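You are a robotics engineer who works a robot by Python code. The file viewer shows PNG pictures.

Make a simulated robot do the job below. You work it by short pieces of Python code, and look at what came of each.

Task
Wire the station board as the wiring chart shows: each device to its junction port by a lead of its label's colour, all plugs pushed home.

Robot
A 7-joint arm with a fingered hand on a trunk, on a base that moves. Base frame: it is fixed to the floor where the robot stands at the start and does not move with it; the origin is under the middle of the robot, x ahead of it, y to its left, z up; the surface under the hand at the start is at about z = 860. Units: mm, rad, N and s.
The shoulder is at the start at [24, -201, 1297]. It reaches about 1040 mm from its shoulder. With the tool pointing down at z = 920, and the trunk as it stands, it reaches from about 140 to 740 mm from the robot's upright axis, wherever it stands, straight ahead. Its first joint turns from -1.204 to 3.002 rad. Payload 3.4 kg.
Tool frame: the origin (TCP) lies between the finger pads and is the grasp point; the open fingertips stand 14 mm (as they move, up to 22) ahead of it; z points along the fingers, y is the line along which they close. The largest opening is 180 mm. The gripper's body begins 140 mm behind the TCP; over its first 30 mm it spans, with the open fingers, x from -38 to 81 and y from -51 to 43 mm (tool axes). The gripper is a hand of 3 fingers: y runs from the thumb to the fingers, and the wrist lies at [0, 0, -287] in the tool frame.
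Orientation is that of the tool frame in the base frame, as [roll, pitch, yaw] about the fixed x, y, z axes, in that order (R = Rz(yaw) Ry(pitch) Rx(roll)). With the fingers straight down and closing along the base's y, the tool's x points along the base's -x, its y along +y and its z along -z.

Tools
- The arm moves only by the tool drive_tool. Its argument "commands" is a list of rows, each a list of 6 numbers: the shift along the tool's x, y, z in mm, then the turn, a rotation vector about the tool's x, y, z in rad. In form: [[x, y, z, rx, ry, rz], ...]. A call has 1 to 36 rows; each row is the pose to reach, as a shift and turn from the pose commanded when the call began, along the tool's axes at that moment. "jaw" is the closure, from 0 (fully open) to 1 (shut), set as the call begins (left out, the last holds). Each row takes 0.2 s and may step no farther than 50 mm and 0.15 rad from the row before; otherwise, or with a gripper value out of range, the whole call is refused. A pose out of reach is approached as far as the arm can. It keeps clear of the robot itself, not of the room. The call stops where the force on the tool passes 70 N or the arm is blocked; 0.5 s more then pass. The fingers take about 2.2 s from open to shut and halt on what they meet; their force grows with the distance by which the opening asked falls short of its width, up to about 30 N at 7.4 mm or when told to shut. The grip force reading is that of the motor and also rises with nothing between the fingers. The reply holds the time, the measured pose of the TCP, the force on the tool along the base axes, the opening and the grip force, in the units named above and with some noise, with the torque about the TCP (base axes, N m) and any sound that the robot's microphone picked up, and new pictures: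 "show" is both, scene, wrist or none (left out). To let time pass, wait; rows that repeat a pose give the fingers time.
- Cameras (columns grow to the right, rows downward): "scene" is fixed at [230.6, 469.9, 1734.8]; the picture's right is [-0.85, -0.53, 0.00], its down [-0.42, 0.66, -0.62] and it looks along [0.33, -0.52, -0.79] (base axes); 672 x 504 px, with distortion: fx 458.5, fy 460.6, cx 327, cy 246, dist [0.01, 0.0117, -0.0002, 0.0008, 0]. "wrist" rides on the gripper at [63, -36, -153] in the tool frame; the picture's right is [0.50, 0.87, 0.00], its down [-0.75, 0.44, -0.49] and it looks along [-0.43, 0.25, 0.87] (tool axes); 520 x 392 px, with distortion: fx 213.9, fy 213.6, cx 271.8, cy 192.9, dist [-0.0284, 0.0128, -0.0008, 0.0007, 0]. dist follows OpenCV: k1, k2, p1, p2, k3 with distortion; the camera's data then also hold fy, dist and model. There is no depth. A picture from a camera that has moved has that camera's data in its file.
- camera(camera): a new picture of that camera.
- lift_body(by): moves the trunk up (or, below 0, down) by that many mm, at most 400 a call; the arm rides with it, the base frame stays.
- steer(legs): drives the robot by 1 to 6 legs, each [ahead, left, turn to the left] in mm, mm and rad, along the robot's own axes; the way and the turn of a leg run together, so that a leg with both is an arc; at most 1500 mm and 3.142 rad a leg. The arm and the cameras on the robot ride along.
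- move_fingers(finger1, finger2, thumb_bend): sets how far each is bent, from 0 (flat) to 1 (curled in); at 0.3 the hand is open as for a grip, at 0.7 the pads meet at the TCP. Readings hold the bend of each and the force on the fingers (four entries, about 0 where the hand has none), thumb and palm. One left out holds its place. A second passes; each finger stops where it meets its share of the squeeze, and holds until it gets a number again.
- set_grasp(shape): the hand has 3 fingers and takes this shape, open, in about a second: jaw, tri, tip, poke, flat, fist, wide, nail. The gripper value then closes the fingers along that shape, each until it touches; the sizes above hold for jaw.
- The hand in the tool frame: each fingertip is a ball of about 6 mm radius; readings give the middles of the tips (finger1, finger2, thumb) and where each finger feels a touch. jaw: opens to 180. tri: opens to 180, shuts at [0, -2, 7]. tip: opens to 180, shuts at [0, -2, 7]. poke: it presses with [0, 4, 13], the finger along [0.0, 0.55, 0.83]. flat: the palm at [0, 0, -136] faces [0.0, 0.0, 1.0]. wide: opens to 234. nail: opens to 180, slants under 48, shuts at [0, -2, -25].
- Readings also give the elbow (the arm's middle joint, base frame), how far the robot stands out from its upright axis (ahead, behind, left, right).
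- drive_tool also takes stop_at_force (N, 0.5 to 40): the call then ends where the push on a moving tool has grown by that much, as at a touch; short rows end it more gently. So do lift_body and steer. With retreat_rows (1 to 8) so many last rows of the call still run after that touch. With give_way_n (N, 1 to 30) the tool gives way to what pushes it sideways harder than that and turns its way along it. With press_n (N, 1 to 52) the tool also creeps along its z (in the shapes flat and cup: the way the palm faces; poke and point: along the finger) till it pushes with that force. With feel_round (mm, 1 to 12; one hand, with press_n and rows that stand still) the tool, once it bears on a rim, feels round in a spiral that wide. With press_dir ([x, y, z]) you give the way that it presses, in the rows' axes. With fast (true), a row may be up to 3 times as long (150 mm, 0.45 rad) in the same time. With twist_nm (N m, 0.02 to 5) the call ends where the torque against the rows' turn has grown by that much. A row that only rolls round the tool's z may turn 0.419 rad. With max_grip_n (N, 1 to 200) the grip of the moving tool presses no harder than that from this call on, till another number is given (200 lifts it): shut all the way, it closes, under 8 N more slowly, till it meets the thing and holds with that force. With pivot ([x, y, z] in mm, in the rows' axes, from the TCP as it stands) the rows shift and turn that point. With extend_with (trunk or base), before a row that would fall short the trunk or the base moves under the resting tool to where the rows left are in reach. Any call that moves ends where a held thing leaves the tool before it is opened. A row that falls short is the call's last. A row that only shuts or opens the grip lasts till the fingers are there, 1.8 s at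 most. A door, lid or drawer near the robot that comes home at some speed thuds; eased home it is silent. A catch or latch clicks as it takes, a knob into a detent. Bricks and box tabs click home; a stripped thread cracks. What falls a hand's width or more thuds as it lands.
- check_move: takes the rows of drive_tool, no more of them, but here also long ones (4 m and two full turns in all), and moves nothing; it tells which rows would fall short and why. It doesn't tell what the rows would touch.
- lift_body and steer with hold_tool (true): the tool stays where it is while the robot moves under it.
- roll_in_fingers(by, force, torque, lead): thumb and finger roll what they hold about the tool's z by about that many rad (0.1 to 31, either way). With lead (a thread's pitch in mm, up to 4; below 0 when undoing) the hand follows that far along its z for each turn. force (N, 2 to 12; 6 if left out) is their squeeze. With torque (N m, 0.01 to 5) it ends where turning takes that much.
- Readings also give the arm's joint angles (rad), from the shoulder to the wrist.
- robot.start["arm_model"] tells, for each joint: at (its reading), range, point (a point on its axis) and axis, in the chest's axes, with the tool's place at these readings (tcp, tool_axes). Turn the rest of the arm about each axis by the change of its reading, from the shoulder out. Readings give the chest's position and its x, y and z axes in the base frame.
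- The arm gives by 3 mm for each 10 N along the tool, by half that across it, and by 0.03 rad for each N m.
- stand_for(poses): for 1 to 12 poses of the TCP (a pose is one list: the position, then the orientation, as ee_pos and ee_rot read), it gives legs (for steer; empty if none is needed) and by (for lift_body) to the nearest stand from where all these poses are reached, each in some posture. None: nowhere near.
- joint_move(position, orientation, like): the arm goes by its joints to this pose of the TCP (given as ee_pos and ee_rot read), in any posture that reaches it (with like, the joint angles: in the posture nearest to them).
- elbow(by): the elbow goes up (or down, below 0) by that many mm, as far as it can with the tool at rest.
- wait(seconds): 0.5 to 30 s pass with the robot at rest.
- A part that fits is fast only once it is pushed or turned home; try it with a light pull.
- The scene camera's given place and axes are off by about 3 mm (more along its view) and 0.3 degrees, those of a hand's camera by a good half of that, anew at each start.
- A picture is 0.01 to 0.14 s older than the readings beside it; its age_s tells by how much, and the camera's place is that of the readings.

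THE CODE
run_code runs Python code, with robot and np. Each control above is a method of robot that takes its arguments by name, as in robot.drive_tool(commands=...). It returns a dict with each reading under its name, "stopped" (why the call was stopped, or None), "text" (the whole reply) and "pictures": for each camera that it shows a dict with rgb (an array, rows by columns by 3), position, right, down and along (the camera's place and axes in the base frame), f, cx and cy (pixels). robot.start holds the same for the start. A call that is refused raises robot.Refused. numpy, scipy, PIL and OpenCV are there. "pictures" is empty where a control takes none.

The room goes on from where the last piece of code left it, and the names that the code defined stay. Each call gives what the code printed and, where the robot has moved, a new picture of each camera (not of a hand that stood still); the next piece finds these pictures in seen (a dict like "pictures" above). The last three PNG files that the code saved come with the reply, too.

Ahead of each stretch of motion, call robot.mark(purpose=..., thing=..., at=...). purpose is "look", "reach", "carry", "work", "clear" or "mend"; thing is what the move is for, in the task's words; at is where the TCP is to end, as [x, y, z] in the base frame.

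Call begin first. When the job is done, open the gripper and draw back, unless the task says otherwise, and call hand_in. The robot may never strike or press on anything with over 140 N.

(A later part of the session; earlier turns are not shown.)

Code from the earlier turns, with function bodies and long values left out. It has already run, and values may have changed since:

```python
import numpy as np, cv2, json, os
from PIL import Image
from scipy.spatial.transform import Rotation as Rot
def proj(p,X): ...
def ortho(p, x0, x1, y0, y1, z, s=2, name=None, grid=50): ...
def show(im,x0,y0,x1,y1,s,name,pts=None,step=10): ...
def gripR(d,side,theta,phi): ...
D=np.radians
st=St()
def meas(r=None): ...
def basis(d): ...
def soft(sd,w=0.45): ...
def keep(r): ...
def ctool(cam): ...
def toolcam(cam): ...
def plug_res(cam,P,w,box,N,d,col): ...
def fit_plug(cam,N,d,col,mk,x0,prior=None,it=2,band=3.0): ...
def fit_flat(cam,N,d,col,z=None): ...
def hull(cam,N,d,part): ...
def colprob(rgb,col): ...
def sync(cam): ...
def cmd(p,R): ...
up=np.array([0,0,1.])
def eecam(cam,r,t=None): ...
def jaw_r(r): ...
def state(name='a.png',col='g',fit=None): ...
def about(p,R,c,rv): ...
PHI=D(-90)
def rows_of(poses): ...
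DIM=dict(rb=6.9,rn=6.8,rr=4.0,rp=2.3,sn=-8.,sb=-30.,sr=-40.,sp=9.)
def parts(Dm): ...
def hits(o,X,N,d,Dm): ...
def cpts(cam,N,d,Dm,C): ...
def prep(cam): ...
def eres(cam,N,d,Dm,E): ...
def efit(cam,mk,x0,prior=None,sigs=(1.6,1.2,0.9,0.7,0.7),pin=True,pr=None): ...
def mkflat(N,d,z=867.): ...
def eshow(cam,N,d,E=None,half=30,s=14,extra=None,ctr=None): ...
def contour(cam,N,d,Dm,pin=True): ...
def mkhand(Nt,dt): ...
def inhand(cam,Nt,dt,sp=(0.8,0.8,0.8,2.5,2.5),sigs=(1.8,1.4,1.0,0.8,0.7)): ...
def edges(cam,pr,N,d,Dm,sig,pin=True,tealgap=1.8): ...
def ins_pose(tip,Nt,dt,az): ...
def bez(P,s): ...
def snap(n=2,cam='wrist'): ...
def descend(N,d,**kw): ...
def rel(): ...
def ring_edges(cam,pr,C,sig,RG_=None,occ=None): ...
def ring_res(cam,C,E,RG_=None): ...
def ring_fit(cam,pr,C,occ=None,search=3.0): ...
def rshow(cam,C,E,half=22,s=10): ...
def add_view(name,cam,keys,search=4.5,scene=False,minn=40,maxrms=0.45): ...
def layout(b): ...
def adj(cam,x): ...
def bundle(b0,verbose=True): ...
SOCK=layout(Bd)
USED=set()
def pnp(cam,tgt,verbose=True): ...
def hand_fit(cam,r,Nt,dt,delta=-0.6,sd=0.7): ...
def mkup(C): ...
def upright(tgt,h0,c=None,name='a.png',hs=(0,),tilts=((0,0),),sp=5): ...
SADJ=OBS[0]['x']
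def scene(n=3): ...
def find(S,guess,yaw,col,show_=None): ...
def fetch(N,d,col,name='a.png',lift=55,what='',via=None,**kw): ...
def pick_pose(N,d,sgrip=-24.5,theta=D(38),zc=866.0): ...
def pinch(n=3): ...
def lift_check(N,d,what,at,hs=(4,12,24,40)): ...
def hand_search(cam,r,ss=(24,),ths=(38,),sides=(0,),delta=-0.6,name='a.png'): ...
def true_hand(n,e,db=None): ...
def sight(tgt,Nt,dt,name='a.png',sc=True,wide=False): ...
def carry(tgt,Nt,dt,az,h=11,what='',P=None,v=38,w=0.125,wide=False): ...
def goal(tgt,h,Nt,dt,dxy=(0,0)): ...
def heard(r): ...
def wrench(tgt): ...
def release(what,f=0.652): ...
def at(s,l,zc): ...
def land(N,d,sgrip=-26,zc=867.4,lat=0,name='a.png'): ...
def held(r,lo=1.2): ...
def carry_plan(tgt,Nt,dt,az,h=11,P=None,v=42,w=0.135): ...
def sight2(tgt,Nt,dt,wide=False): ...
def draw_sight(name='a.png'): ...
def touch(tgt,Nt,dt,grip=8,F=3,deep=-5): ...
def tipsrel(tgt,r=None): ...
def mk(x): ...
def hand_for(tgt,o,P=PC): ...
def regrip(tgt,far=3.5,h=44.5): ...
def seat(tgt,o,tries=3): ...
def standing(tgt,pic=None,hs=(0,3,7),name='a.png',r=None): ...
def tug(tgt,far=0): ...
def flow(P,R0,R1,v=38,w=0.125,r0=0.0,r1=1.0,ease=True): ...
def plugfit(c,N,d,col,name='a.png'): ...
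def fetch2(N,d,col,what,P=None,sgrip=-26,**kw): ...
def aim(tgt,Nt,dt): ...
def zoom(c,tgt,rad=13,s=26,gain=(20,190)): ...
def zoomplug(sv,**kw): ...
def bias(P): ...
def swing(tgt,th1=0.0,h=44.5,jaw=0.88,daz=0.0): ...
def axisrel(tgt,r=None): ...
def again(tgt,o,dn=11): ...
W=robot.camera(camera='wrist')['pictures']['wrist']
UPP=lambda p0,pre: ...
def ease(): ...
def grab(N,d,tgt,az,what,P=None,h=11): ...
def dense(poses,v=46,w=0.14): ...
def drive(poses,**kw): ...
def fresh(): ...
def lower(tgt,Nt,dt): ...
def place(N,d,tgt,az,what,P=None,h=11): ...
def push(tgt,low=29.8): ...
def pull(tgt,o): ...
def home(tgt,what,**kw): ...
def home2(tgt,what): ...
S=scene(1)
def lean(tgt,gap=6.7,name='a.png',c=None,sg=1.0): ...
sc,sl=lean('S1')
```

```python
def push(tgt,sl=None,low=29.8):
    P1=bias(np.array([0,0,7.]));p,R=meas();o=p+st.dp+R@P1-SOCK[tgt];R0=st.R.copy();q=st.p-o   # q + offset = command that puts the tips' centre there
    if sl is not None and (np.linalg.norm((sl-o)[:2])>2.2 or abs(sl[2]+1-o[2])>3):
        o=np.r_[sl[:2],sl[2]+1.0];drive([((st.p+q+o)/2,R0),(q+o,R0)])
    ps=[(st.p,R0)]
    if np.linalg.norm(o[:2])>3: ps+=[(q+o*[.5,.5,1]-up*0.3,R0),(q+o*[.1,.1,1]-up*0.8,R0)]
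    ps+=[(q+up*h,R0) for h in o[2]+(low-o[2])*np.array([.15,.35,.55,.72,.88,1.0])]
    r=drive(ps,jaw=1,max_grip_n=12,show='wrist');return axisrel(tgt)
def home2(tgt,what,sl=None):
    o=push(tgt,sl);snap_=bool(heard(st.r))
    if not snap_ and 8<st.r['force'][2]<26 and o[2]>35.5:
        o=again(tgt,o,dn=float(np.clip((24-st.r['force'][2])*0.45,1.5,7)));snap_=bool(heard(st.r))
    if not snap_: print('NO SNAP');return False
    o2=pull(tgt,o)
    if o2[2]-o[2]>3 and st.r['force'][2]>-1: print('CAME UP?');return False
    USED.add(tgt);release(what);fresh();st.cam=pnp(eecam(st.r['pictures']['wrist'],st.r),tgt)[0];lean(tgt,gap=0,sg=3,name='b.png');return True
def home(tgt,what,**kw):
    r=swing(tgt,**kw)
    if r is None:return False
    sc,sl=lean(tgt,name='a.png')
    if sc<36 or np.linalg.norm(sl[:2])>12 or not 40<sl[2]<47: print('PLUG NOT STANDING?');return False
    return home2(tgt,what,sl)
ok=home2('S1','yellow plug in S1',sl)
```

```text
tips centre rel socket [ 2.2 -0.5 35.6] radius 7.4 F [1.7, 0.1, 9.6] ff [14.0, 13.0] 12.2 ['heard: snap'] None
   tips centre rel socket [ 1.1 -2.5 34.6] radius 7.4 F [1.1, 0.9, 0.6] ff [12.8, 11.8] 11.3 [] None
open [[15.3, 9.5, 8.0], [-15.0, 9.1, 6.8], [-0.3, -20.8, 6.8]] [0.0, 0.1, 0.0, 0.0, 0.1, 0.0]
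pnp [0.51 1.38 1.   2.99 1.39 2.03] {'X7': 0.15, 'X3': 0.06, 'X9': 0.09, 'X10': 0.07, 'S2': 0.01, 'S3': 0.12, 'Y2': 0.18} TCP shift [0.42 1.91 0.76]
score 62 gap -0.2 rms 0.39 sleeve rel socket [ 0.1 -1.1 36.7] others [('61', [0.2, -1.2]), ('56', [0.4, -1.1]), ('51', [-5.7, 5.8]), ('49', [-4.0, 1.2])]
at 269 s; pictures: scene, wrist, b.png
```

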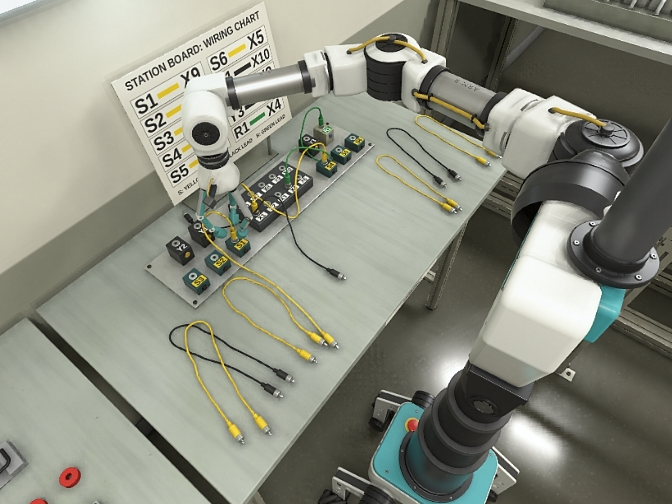

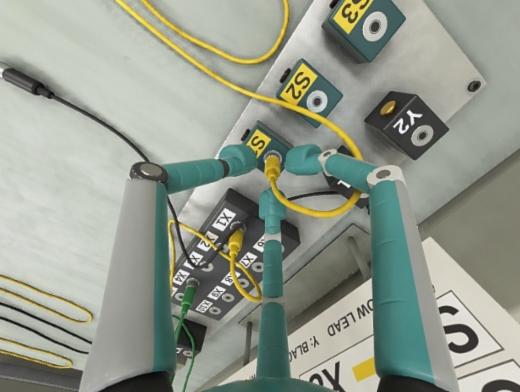

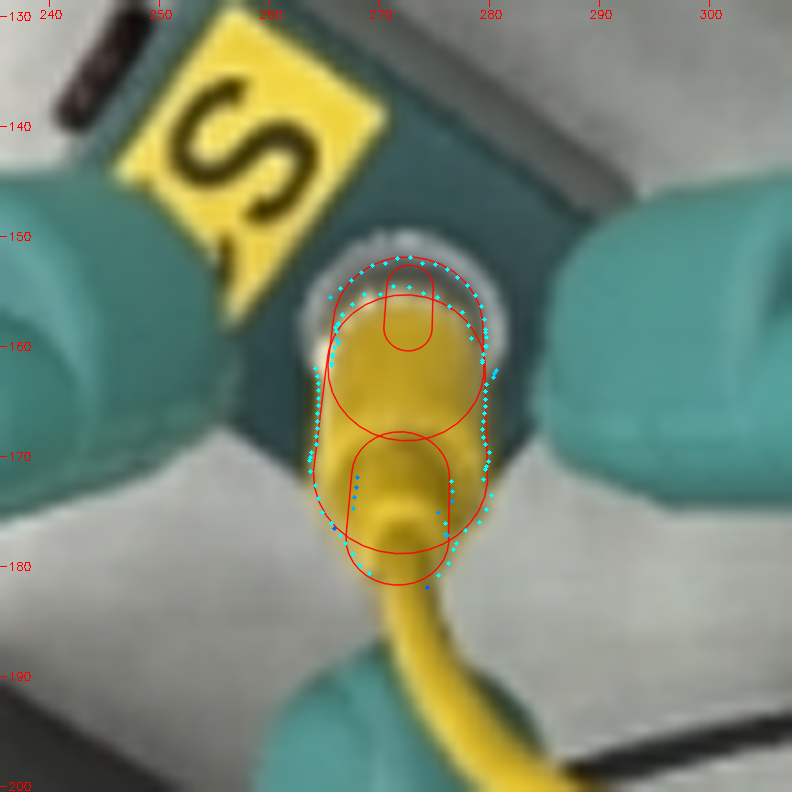

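```python
def cmask(rgb,col):
    f=cv2.GaussianBlur(rgb,(0,0),0.6).astype(float);r_,g_,b_=f[...,0],f[...,1],f[...,2]
    if col=='y': m=(np.minimum(r_,g_)-b_>42)&(r_>g_*0.95)
    elif col=='g': m=(g_-r_>18)&(g_-b_>18)
    else: m=(f.max(-1)<52)
    return m
def carve(views,col,x0=660,x1=920,y0=-480,y1=170,z0=862,z1=1030,step=2.0,dil=1):
    X,Y,Z=np.meshgrid(np.arange(x0,x1,step),np.arange(y0,y1,step),np.arange(z0,z1,step),indexing='ij');P=np.c_[X.ravel(),Y.ravel(),Z.ravel()]
    for v in views:
        m=cv2.dilate(cmask(v['rgb'],col).astype(np.uint8),np.ones((2*dil+1,2*dil+1),np.uint8))>0 if dil else cmask(v['rgb'],col)
        u=np.round(proj(v,P)).astype(int);ok=(u[:,0]>=0)&(u[:,0]<m.shape[1])&(u[:,1]>=0)&(u[:,1]<m.shape[0])&((P-v['position'])@v['along']>20)
        k=np.zeros(len(P),bool);k[ok]=m[u[ok,1],u[ok,0]];P=P[k]
    return P
def topview(Ps,name,x0=660,x1=920,y0=-480,y1=170,s=2.3):
    im=np.full((int((x1-x0)*s),int((y1-y0)*s),3),255,np.uint8)
    f=lambda q:(int((y1-q[1])*s),int((x1-q[0])*s))
    for k,q in SOCK.items(): cv2.circle(im,f(q),int(9*s),(0,0,0),2 if k in USED else 1);cv2.putText(im,k,(f(q)[0]-10,f(q)[1]+int(17*s)),0,0.45,(0,0,0),1)
    P=np.vstack(Ps);P=P[np.argsort(P[:,2])];cm=cv2.applyColorMap(np.arange(256,dtype=np.uint8)[:,None],cv2.COLORMAP_TURBO)[:,0,::-1]
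    for q in P: cv2.circle(im,f(q),2,tuple(int(v) for v in cm[int(np.clip((q[2]-860)/160*255,0,255))]),-1)
    for i,z in enumerate(range(860,1021,20)): cv2.putText(im,str(z),(10+45*i,14),0,0.5,tuple(int(v) for v in cm[int((z-860)/160*255)]),2)
    Image.fromarray(im).save(name)
c2=st.cam;c1=pnp(W,'X2')[0];S=scene(1)
Py=carve([c1,c2,S],'y',dil=0);Pg=carve([c1,c2,S],'g',dil=0)
topview([Py,Pg],'a.png')
for k in('X2','X3','X7','X5'):
    dd=np.linalg.norm(Py[:,:2]-SOCK[k][:2],axis=1);print(k,[ (Py[i]-SOCK[k]).round(0).tolist() for i in np.argsort(dd)[:4]])
```

```text
pnp [ 2.84  1.53 -0.8   2.94 -0.76 -0.23] {'X2': 0.04, 'X7': 0.15, 'X3': 0.02, 'X8': 0.06, 'X10': 0.14, 'S6': 0.05, 'Y3': 0.11} TCP shift [ 2.94  1.98 -1.01]
code113:12: RuntimeWarning: invalid value encountered in cast
  u=np.round(proj(v,P)).astype(int);ok=(u[:,0]>=0)&(u[:,0]<m.shape[1])&(u[:,1]>=0)&(u[:,1]<m.shape[0])&((P-v['position'])@v['along']>20)
X2 [[0.0, 8.0, 13.0], [0.0, 8.0, 11.0], [0.0, 8.0, 15.0], [-2.0, 8.0, 15.0]]
X3 [[-36.0, -22.0, 15.0], [-36.0, -22.0, 13.0], [-36.0, -22.0, 11.0], [-36.0, -22.0, 9.0]]
X7 [[-16.0, 26.0, 43.0], [-16.0, 26.0, 49.0], [-16.0, 26.0, 51.0], [-20.0, 24.0, 45.0]]
X5 [[-31.0, 49.0, -13.0], [-31.0, 49.0, -11.0], [-31.0, 49.0, -15.0], [-31.0, 49.0, -17.0]]
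at 269 s; pictures: a.png
```

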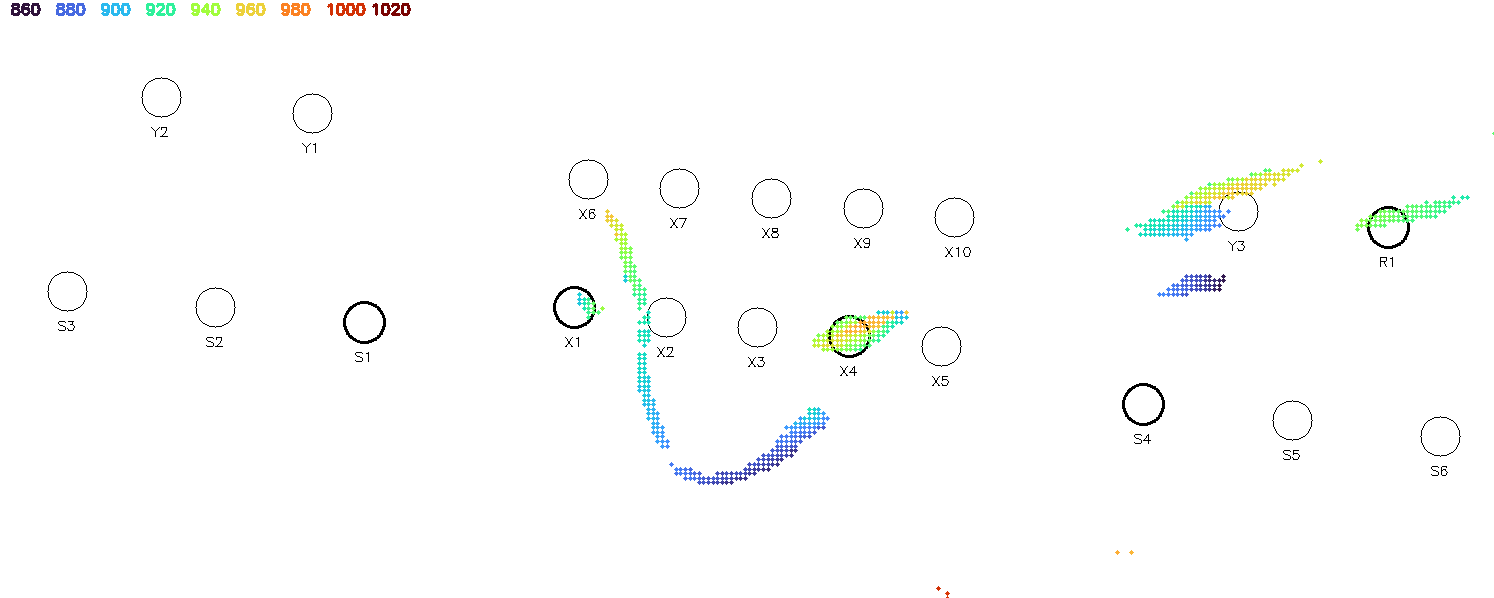

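```python
def land(N,d,sgrip=-26.5,zc=867.0,lat=0,name='b.png'):
    """come down from the hover round the plug, ending with a slight backward drift; refit the plug"""
    st.p,st.R=meas();lft=np.cross(up,-d)
    pp,Rp=pick_pose(N,d,sgrip=sgrip,zc=zc);q=pp+lft*lat
    ps=[(q+up*14+(st.p-q)*[.25,.25,0]+d*1.5,Rp),(q+up*6+d*1.5,Rp),(q+up*1.8+d*0.8,Rp),(pp,Rp)]
    r=drive(ps,show='wrist',max_grip_n=9);print('landed',r['time'],r['ee_pos'],r['force'],r['finger forces'][:2],r.get('touch'))
    c=eecam(r['pictures']['wrist'],r);st.cam=c
    (n,e),x,E,rms=efit(c,mkflat(N,d),[0,0,0],sigs=(1.8,1.2,0.8,0.7));print('plug',n,'yaw %.1f rms %.2f n=%d'%(np.degrees(np.arctan2(-e[1],-e[0])),rms,len(E[0])),'moved',(n-N).round(1))
    p,R=meas();T=(np.array(r['fingertips'])@R.T+p-n)@np.array([e,np.cross(e,up),up]).T;print('tips in plug frame',T.round(1).tolist())
    st.T=T;st.rms=rms
    if name:Image.fromarray(eshow(c,n,e,E,half=40,s=9)).save(name)
    return n,e
N,d=find(S,(518,-50),0,'k','c.png')
N,d=fetch2(N,d,'k','near plug of the loose black lead',P=UPP)
if N is not None and st.rms<0.45 and st.nE>70: N,d=land(N,d,zc=867.6)
```

```text
plug [518.89 -48.7  867.  ] yaw -0.6 rms 0.27 n=146
t 271.2 stop None pos [561.8, -40.7, 901.5] rot [-2.236, -0.002, 1.562] F [-0.2, -0.2, -0.4] M [0.02, -0.02, -0.01] open 19.4 gf 0.0 
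   ff [0.0, 0.0, 0.0, 0.1, 0.0, 0.0] tips [[15.1, 8.8, 7.7], [-14.7, 9.2, 6.6], [-0.1, -22.2, 7.7]] bend [0.65, 0.65, 0.63] q [1.367, 0.389, -1.845, 1.033, -1.026, 1.887, -2.491]
   extra {"joints allow a turn about the tool's z of": [5.76, -0.524]}
plug [517.82 -51.78 867.  ] yaw -1.3 rms 0.32 n=118 moved [-1.1 -3.1  0. ]
landed 272.3 [545.1, -51.6, 878.0] [0.9, -0.1, 1.6] [1.0, 1.0] [[13.9, 10.5, 14.8], [-13.0, 10.8, 14.1], None]
plug [517.74 -49.87 867.  ] yaw -1.2 rms 0.32 n=106 moved [-0.1  1.9  0. ]
tips in plug frame [[-27.1, 13.5, -0.1], [-27.4, -16.2, 0.4], [-7.7, -1.2, 23.8]]
at 272 s; pictures: scene, wrist, c.png, a.png, b.png
```

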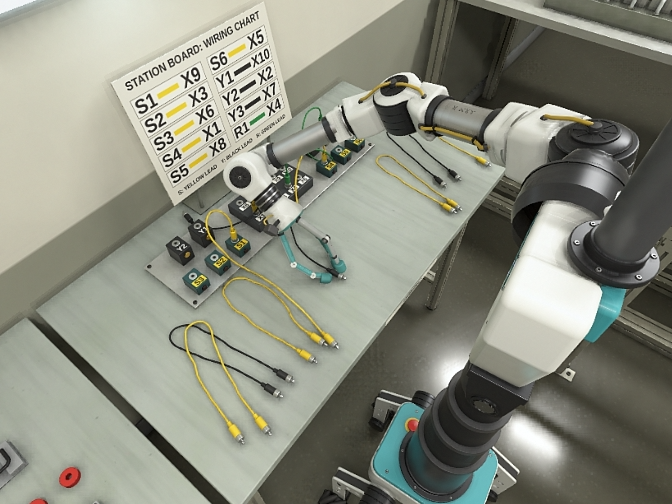

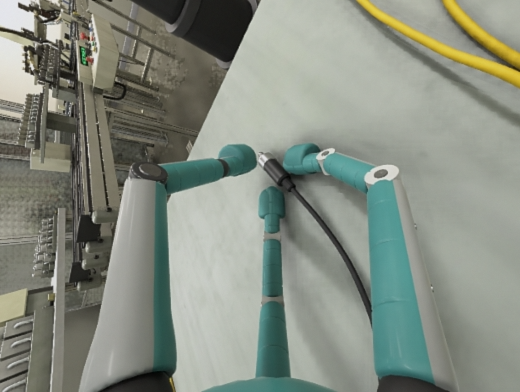

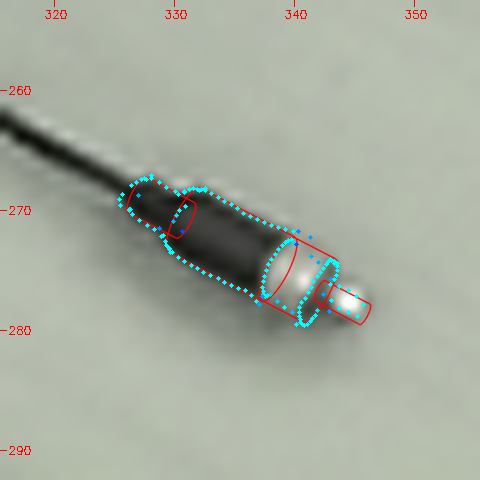

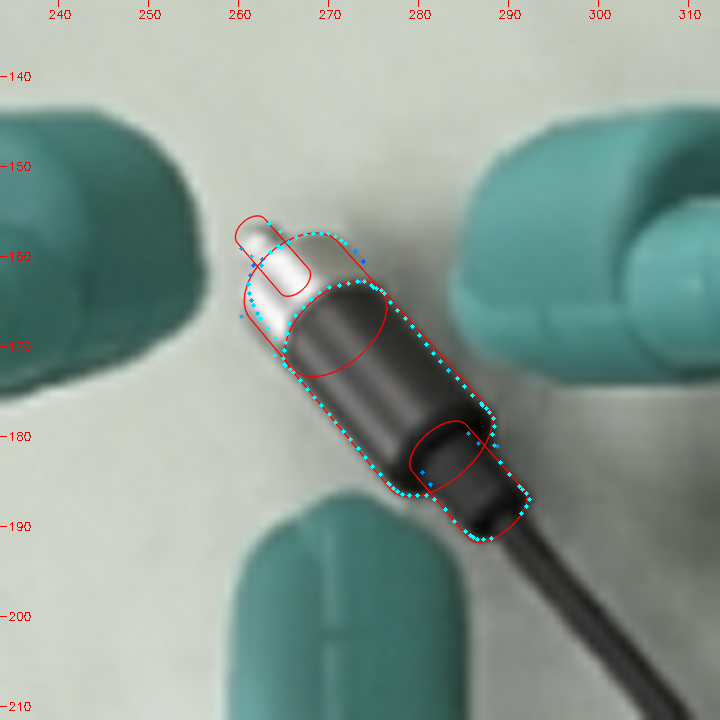

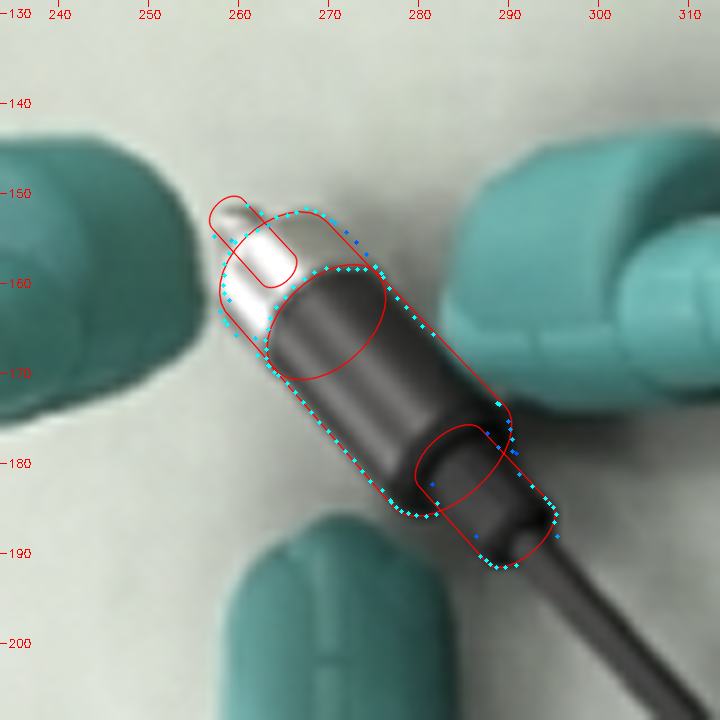

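```python
from scipy.interpolate import CubicSpline
def flow2(Wp,R0,R1,v=44,w=0.135,fr=((0,1),(0,1))):
    Wp=np.array(Wp,float);t=np.r_[0,np.cumsum(np.linalg.norm(np.diff(Wp,axis=0),axis=1))];cs=CubicSpline(t,Wp,bc_type='natural')
    ss=np.linspace(0,t[-1],601);pts=cs(ss);L=np.r_[0,np.cumsum(np.linalg.norm(np.diff(pts,axis=0),axis=1))];f=np.interp(L/L[-1],*fr)
    rv=Rot.from_matrix(R0.T@R1).as_rotvec();a=np.linalg.norm(rv)
    cost=np.r_[0,np.cumsum(np.maximum(np.diff(L)/v,np.abs(np.diff(f))*a/w))]
    head,tail=[0.4],[0.6,0.25,0.07];n=max(int(np.ceil(cost[-1]-sum(head)-sum(tail))),0);wts=np.array(head+[1.]*n+tail)
    return [(cs(s),R0@Rot.from_rotvec(rv*np.interp(s,ss,f)).as_matrix()) for s in np.interp(np.cumsum(wts)/wts.sum()*cost[-1],cost,ss)]
def carry_plan(tgt,Nt,dt,az,h=11,P=None,v=42,w=0.135):
    p0,R0=meas()
    ph,Rh=ins_pose(SOCK[tgt]+up*h,*true_hand(Nt,dt),az)
    hd=np.array([-np.cos(az),np.sin(az),0]);dirv=(ph-p0)*[1,1,0];dirv/=np.linalg.norm(dirv)
    if isinstance(P,dict): return flow2([p0]+P['via']+[ph+np.array(P.get('last',(-8,0,30))),ph],R0,Rh,v=P.get('v',44),fr=P['fr']),ph,Rh
    P=P(p0,ph) if P else [p0+dirv*30+up*85,ph+hd*25-dirv*20+up*80]
    return flow([p0]+P+[ph],R0,Rh,r0=0.02,r1=0.9,v=v,w=w),ph,Rh
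HIGH=dict(via=[(570,-46,980),(630,-36,1130),(672,-28,1260),(640,-28,1350),(550,-40,1385),(465,-75,1365),(450,-110,1290),(530,-125,1170),(660,-122,1070),(735,-119,1015)],fr=((0,.02,.3,.58,.93,1),(0,0,.42,.52,1,1)),v=44)
p,R=meas();p_,R_=st.p,st.R;st.p,st.R=p,R
ps,ph,Rh=carry_plan('X2',R.T@(N-p),R.T@d,D(6),13,HIGH)
print(len(ps),robot.check_move(commands=rows_of(ps))['text']);st.p,st.R=p_,R_
for q,Q in ps[::3]:print(q.round(0),'wrist',(q-Q[:,2]*287).round(0))
```

```text
32 every row is in reach
fingertips at the last pose, as now bent (base frame): [[782.0, -105.0, 950.0], [779.0, -135.0, 950.0], [757.0, -118.0, 932.0]]
[549. -51. 895.] wrist [ 775.  -57. 1071.]
[ 583.  -44. 1020.] wrist [ 764.  -49. 1242.]
[ 634.  -35. 1138.] wrist [ 757.  -38. 1398.]
[ 672.  -28. 1261.] wrist [ 740.  -28. 1540.]
[ 614.  -30. 1369.] wrist [ 666.  -29. 1651.]
[ 491.  -60. 1381.] wrist [ 527.  -58. 1665.]
[ 452. -112. 1282.] wrist [ 449. -108. 1569.]
[ 523. -125. 1177.] wrist [ 458. -116. 1456.]
[ 623. -123. 1095.] wrist [ 499. -110. 1354.]
[ 729. -119. 1021.] wrist [ 554. -101. 1247.]
[ 769. -119.  954.] wrist [ 594. -100. 1180.]
at 272 s; pictures: scene, wrist
```

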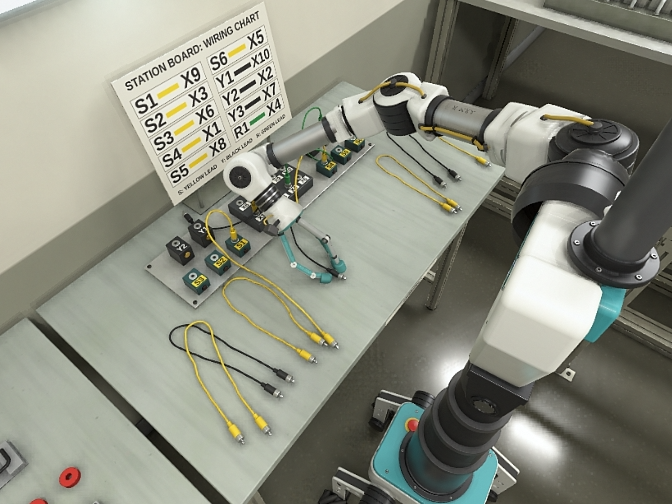

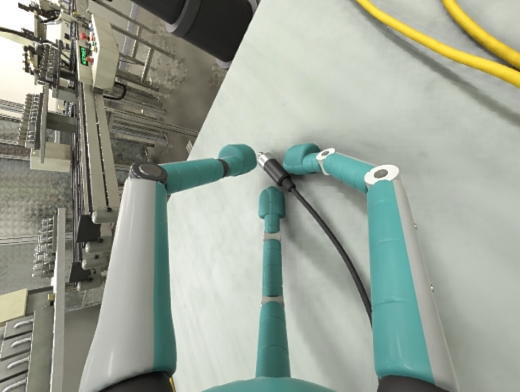

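```python
HIGH=dict(via=[(570,-46,980),(630,-36,1130),(672,-28,1260),(645,-28,1345),(570,-42,1378),(500,-80,1360),(485,-120,1290),(545,-135,1175),(660,-126,1072),(735,-119,1015)],fr=((0,.02,.3,.58,.93,1),(0,0,.42,.52,1,1)),v=42)
Nt,dt=grab(N,d,'X2',D(6),'black plug to X2, lifting its fallen other end out',P=HIGH,h=13)
if Nt is not None: draw_sight('a.png')
```

```text
pinch 273.7 [1.2, 2.4] [[11.4, 5.9, 7.8], [-12.5, 6.5, 8.2]] [[5.7, 5.8, 7.9], [-10.3, 9.5, 11.3], None] Fz 1.31
  pinch 274.6 [4.5, 5.3] [[9.5, 3.9, 7.3], [-13.3, 6.6, 9.2]] [[3.9, 4.1, 7.2], [-9.3, 7.2, 8.9], None] Fz 0.98
half width 11.5 centre -1.9 tips z [867.7 864.4]
t 282.2 stop None pos [771.5, -115.5, 953.8] rot [2.476, -0.003, 1.464] F [0.5, 0.5, -0.5] M [-0.02, -0.02, 0.0] open 13.1 gf 4.2 
   ff [4.2, 4.1, 0.1, 0.0, 0.0, 0.1] tips [[7.8, 5.4, 5.8], [-13.3, 6.6, 9.2], [-0.1, -22.2, 7.7]] bend [0.69, 0.66, 0.63] q [1.878, 0.717, -2.105, 1.934, -2.211, 1.068, -1.566]
   extra {'touch': [[3.1, 5.5, 7.0], [-10.1, 6.3, 9.0], None], "joints allow a turn about the tool's z of": [5.585, -1.745]}
score 39 N [ -2.27 -15.43  22.08] theta 54.4 side 2.1 tip [ -1.9  -23.56  27.9 ] off x -0.5 n -0.6 s -25.9 rms 0.34 n=63
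score 39 N [ -2.31 -15.31  22.24] theta 53.9 side 1.9 tip [ -1.97 -23.38  28.14] off x -0.4 n -0.7 s -25.9 rms 0.35 n=64
pnp [ 0.47  1.51 -2.22  2.48 -1.62  3.53] {'X6': 0.16, 'X3': 0.14, 'X9': 0.09, 'X10': 0.04, 'Y1': 0.04} TCP shift [ 0.89  2.17 -2.22]
tip - socket [-9.6  3.8 14.6] pin dir [-0.27  0.07 -0.96] 1.2 s
at 282 s; pictures: scene, wrist, a.png
```

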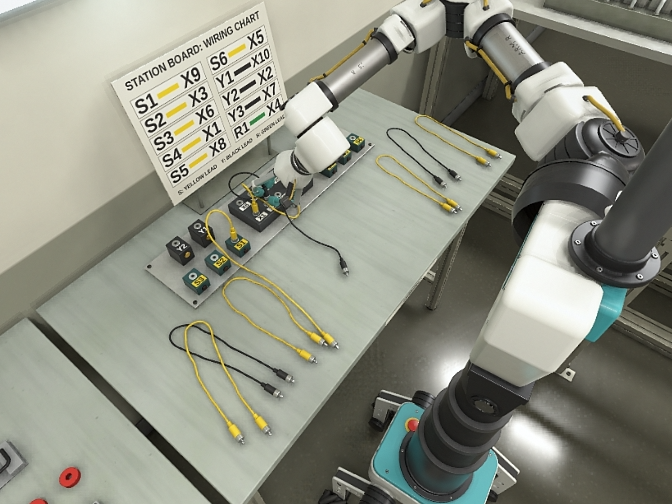

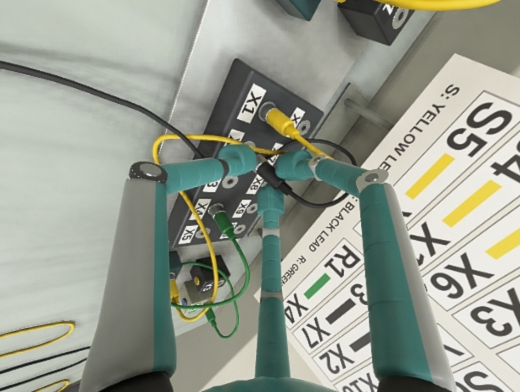

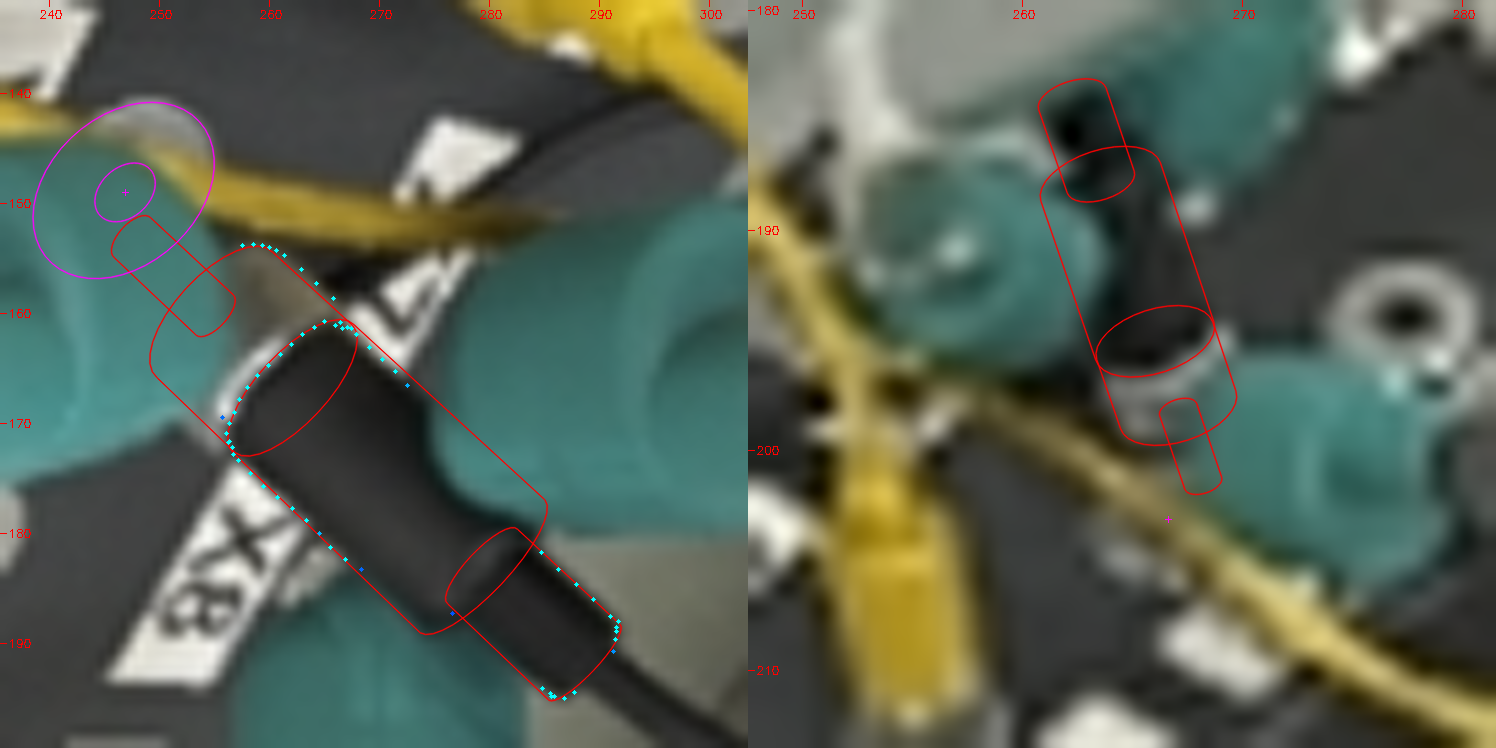

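```python
c=st.cam;S=adj(st.r['pictures']['scene'],SADJ)
def mark_s(im,x1,y1,s):
    for k in('X1','X2','X3','X7'):cv2.circle(im,(int((y1-SOCK[k][1])*s),int((x1-SOCK[k][0])*s)),int(9*s),(255,0,255),1)
    return im
Image.fromarray(np.hstack([mark_s(ortho(v,690,870,-185,-60,901,s=5,grid=20),870,-60,5) for v in(c,S)])).save('a.png')
```

```text
at 282 s; pictures: a.png
```

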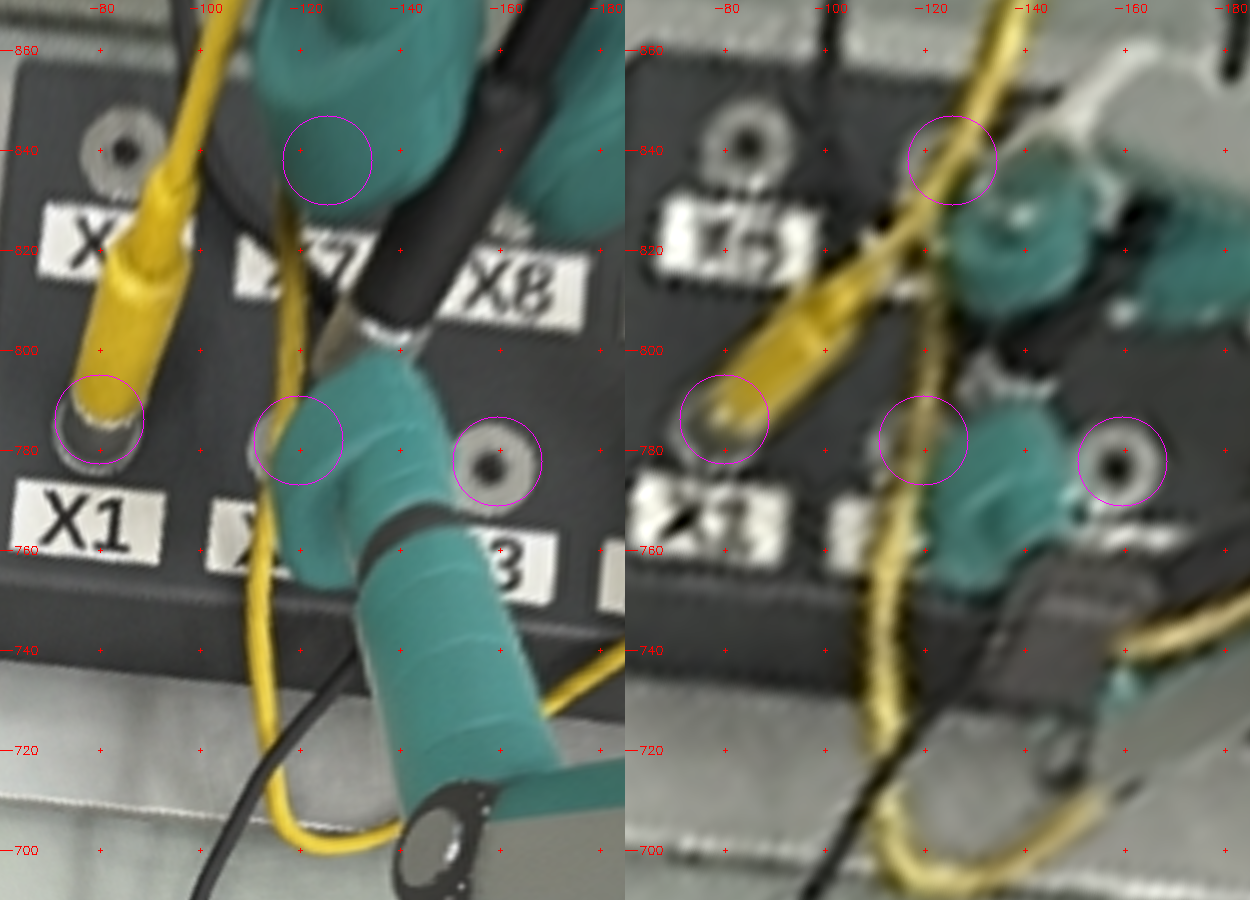

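```python
def tilted(Nt,dt,deg):
    """same pin tip, axis taken as turned by deg toward the tool's z (the plug then leans away from the hand)"""
    e=Rot.from_rotvec([-D(deg),0,0]).apply(dt);return Nt+(dt-e)*DIM['sp'],e
def touch(tgt,Nt,dt,grip=9,F=4.5,deep=-6.5,tilt=0):
    Nq,dq=tilted(Nt,dt,tilt)
    hs=[h for h in (6,3,1.2,-0.3,-1.8,-3.4,-5,-6.5,-8) if h>=deep and h<st.err[2]]
    ps=[goal(tgt,h,Nq,dq) for h in hs]
    r=drive(ps,stop_at_force=F,max_grip_n=grip,show='wrist');print('touched',r['time'],r['stopped'] and r['stopped'][:17],r['ee_pos'],'F',r['force'],'ff',r['finger forces'],r['fingertips'])
    p,R=meas();n2,e=true_hand(Nt,dt)
    dP=np.mean(r['fingertips'][:2],0)-np.mean(st.sv[-1]['fingertips'][:2],0)
    print('tip - socket by the readings',(p+st.dp+R@(n2+dP+e*DIM['sp'])-SOCK[tgt]).round(1),heard(r));return r
def lower(tgt,Nt,dt,**kw):
    sv=st.sv;r=touch(tgt,Nt,dt,**kw);Nt2,dt2=sight2(tgt,Nt,dt);draw_sight('b.png');Image.fromarray(zoomplug(st.sv)).save('c.png');sv,st.sv=st.sv,sv;draw_sight('a.png');st.sv=sv
    st.gap,st.sl=standing(tgt,hs=(7,),name=None)
    return Nt2,dt2
print(np.degrees(np.arctan2(-tilted(Nt,dt,4)[1][1],tilted(Nt,dt,4)[1][2])))
fresh();Nt,dt=sight2('X2',Nt,dt)
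if st.nE>40 and st.nring>=2 and st.tilt<24: Nt,dt=lower('X2',Nt,dt,tilt=3)
else: draw_sight()
```

```text
50.407035633526036
score 39 N [ -2.24 -15.48  22.01] theta 54.7 side 2.2 tip [ -1.86 -23.64  27.78] off x -0.5 n -0.6 s -25.9 rms 0.35 n=62
score 35 N [ -1.1  -16.48  20.31] theta 59.2 side 4.7 tip [ -0.29 -25.04  25.42] off x -0.5 n -0.5 s -25.9 rms 0.39 n=65
pnp [ 0.5   1.6  -2.05  2.32 -1.15  3.15] {'X6': 0.16, 'X3': 0.14, 'X9': 0.06, 'X10': 0.04, 'Y1': 0.05} TCP shift [ 0.85  2.19 -2.09]
tip - socket [-9.8  3.9 14.8] pin dir [-0.28  0.07 -0.96] 1.2 s
touched 284.3 None [772.7, -115.6, 933.7] F [1.2, -0.3, 3.9] ff [4.6, 4.5, 0.0, 0.1, 0.0, 0.1] [[6.6, 7.4, 6.0], [-14.6, 8.0, 9.2], [-0.1, -22.2, 7.7]]
tip - socket by the readings [ 1.3  0.2 -2.7] []
score 35 N [ -3.26 -13.1   21.63] theta 55.3 side 1.6 tip [ -2.99 -21.32  27.33] off x 0.1 n -0.3 s -25.1 rms 0.41 n=67
score 35 N [ -2.84 -14.45  19.33] theta 61.0 side 2.8 tip [ -2.34 -23.19  24.17] off x -0.1 n -0.5 s -25.1 rms 0.40 n=68
pnp [-0.96  1.2  -1.09  1.62  0.9   2.84] {'X3': 0.08, 'X8': 0.07, 'X9': 0.02} TCP shift [-0.8   1.7  -1.34]
tip - socket [-0.4 -0.1 -1.2] pin dir [-0.06 -0.01 -1.  ] 1.2 s
pnp [-0.96  1.2  -1.09  1.62  0.9   2.84] {'X3': 0.08, 'X8': 0.07, 'X9': 0.02} TCP shift [-0.8   1.7  -1.34]
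score 37 gap 6.9 rms 0.45 sleeve (toward hand, left, up) [-4.4 -0.5 42.6]
at 284 s; pictures: scene, wrist, b.png, c.png, a.png
```

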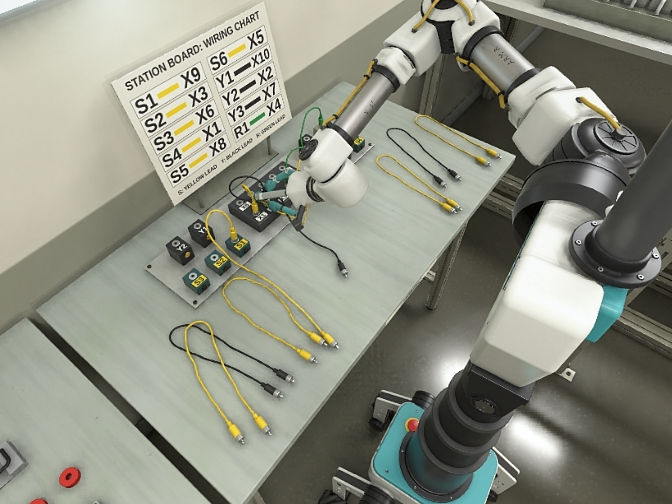

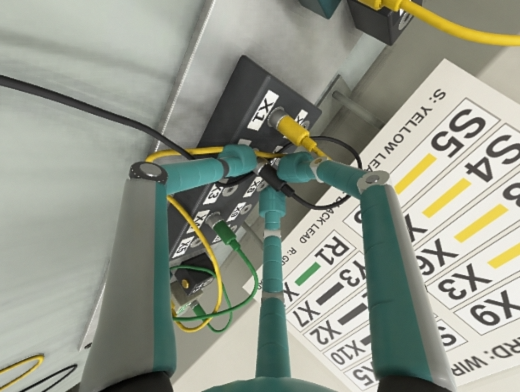

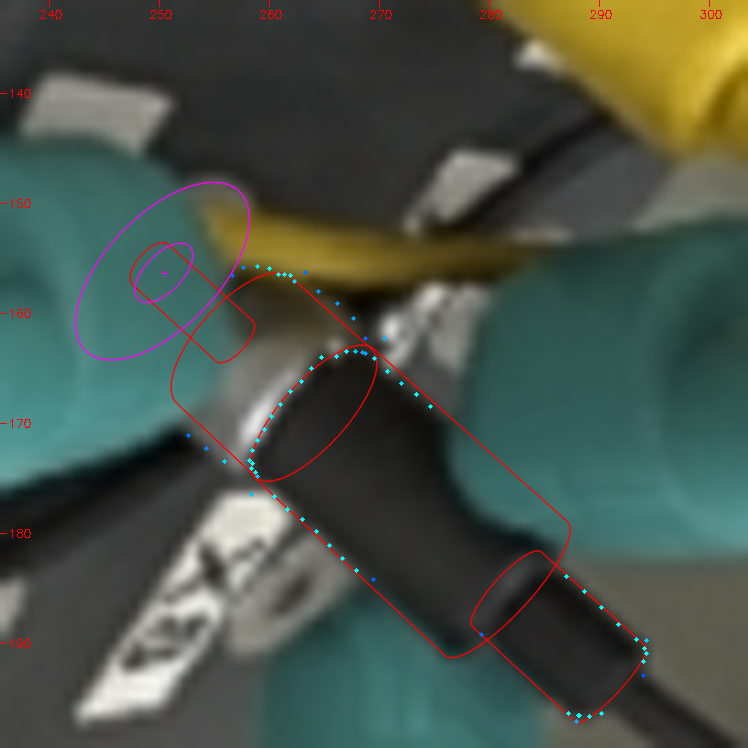

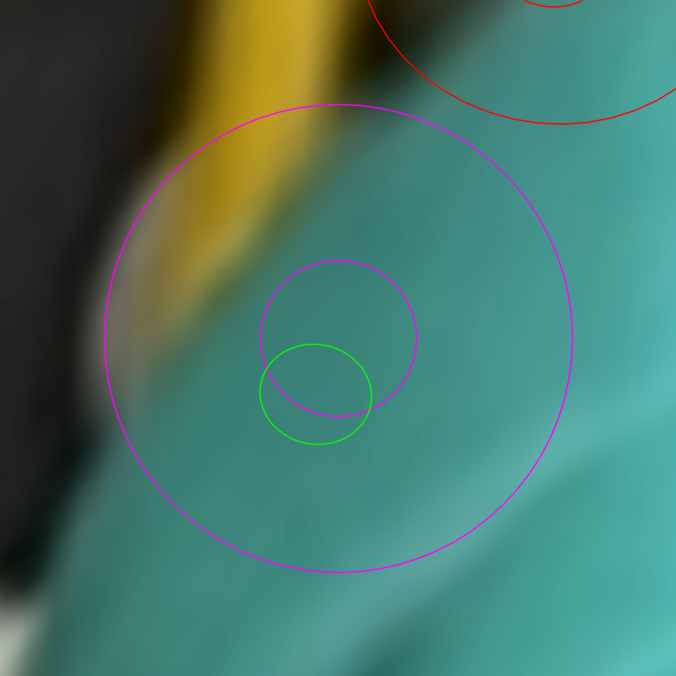

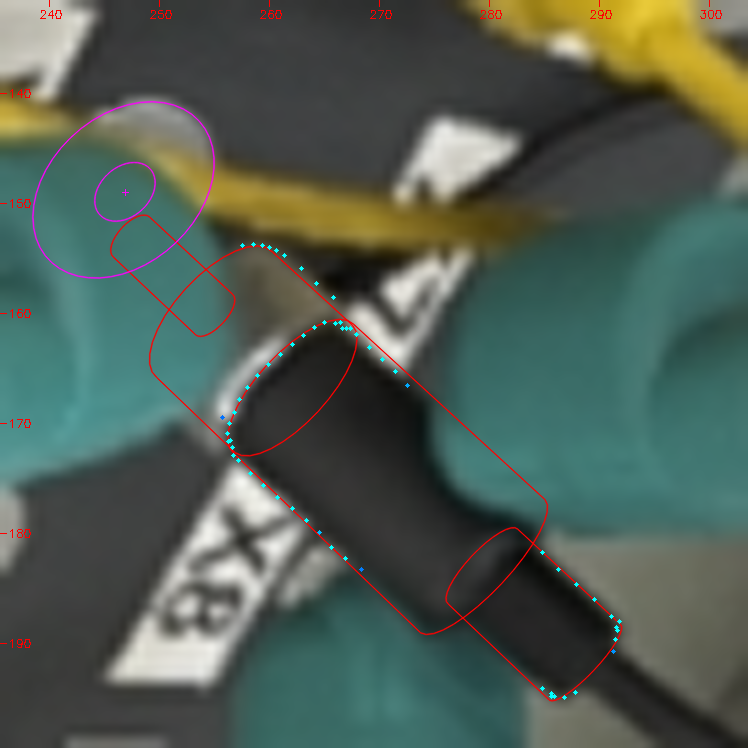

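```python
def swing(tgt,th1=0.0,h=44.5,jaw=0.88,daz=0.0,far=3.0):
    """open, rise to the sleeve and turn the hand upright about the standing plug"""
    p,R=meas();M=SOCK[tgt];az=st.az+daz;hd=np.array([-np.cos(az),np.sin(az),0])
    R1=gripR(-up,hd,th1,PHI);rv=Rot.from_matrix(R.T@R1).as_rotvec()
    P0=bias(np.array([0,7,7.5]));P1=bias(np.array([0,0,7.]));C0=p+st.dp+R@P0;C1=M+up*h-hd*far
    ps=[(st.p,st.R)];n=int(np.ceil(np.linalg.norm(rv)/0.14));fs=np.cumsum([0.5]+[1]*(n-1)+[0.45,0.1]);fs/=fs[-1]
    for f in fs:
        Rf=R@Rot.from_rotvec(rv*f).as_matrix();C=C0+(C1-C0)*min(1,f*1.3);pf=C-Rf@(P0+(P1-P0)*f)-st.dp
        ps.append((st.p+pf-p,Rf@R.T@st.R))
    t=robot.check_move(commands=rows_of(ps+[(ps[-1][0]-up*18,ps[-1][1])]))['text']
    if 'every row is in reach' not in t: print(t);return None
    robot.mark(purpose='work',thing='press the plug home in '+tgt,at=[float(v) for v in ps[-1][0]-up*10])
    r=drive(ps,jaw=jaw,max_grip_n=12,show='wrist');print('swung',r['time'],r['stopped'],r['ee_pos'],'F',r['force'],'ff',r['finger forces'],'q',r['joint angles']);st.az=az
    cam=eecam(r['pictures']['wrist'],r);c,o,EE=pnp(cam,tgt);st.cam=c;st.nring=len(o)
    if len(o)>=2: st.dp=ctool(c)[0]-meas()[0]
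    p,R=meas();print('hand axis rel socket',(p+st.dp+R@P1-M).round(1));return r
def pull(tgt,o):
    p0,R0=st.p.copy(),st.R.copy();F=max(st.r['force'][2],0);dn=F*0.5+6.0;c=-o*[.5,.5,0]
    robot.mark(purpose='work',thing='light pull on the plug in '+tgt,at=[float(v) for v in p0+up*dn])
    r=drive([(p0+c*.5+up*dn*.45,R0),(p0+c+up*dn*.8,R0),(p0+c+up*dn,R0)]);return axisrel(tgt)
r=swing('X2',jaw=0.875)
if r is not None: sc,sl=lean('X2')
```

```text
swung 286.7 None [785.3, -121.4, 951.8] F [-0.9, -0.1, 0.1] ff [0.0, 0.0, 0.1, 0.0, 0.0, 0.1] q [1.787, 0.569, -2.053, 1.23, -1.285, 1.283, -2.452]
pnp [ 0.44  0.61  0.44  2.45 -1.81  1.5 ] {'X2': 0.05, 'X3': 0.06, 'X8': 0.17, 'X5': 0.04, 'Y1': 0.04, 'Y3': 0.07} TCP shift [0.81 1.03 0.33]
hand axis rel socket [ 4.5 -1.6 44.1]
score 30 gap 6.8 rms 0.54 sleeve rel socket [-6.6  5.9 43.1] others [('24', [-4.9, 2.7]), ('24', [-7.2, -1.1]), ('21', [-5.2, 1.0]), ('20', [-2.4, 3.2])]
at 287 s; pictures: scene, wrist, a.png
```

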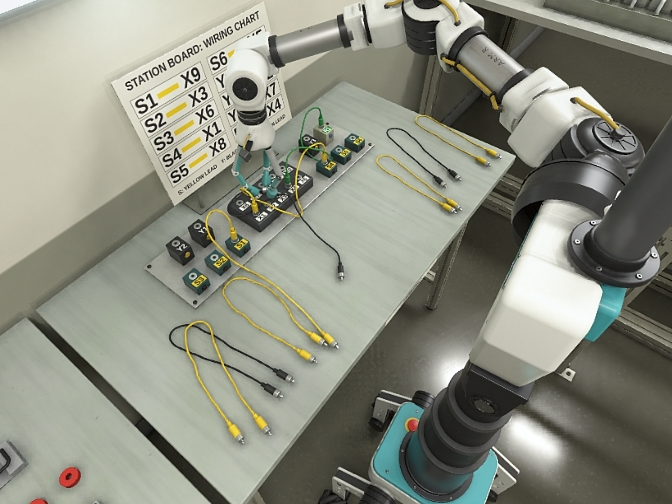

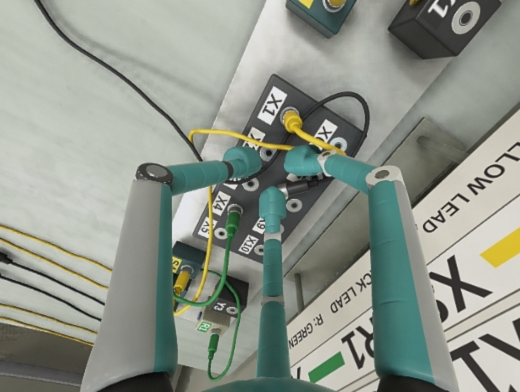

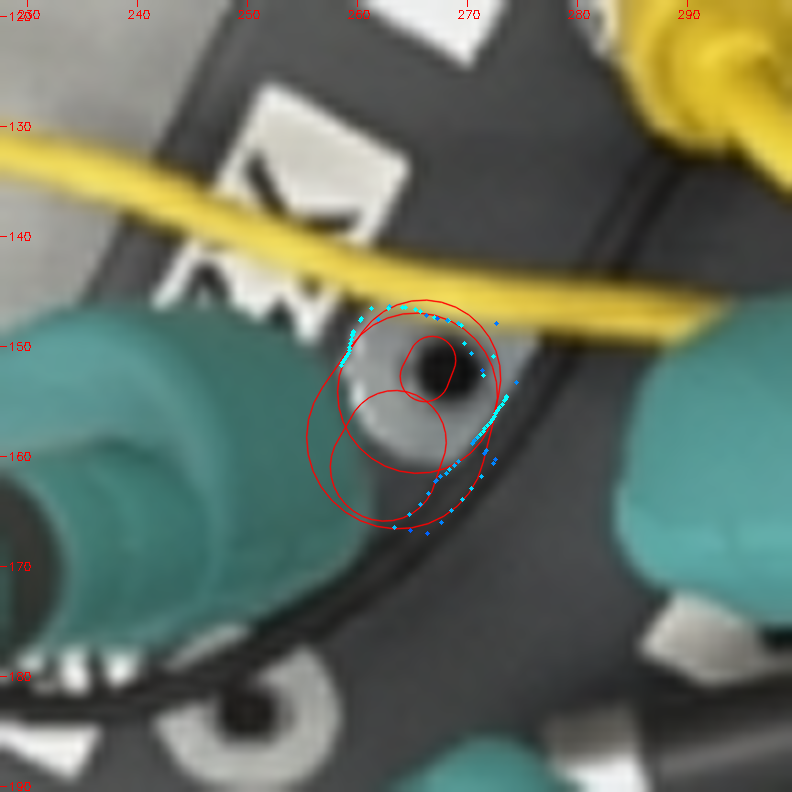

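```python
W=snap(2);c,o,EE=pnp(W,'X2');S=scene(2)
Image.fromarray(np.hstack([ortho(v,740,930,-230,-20,905,s=3.6,grid=20) for v in(c,S)])).save('a.png')
show(W['rgb'],200,70,400,270,5,'b.png');0
```

```text
pnp [ 0.41  0.79  0.46  2.3  -0.65  0.89] {'X2': 0.02, 'X3': 0.03, 'X8': 0.19, 'X5': 0.06, 'Y1': 0.05, 'Y3': 0.09} TCP shift [0.57 1.17 0.33]
at 291 s; pictures: a.png, b.png
```

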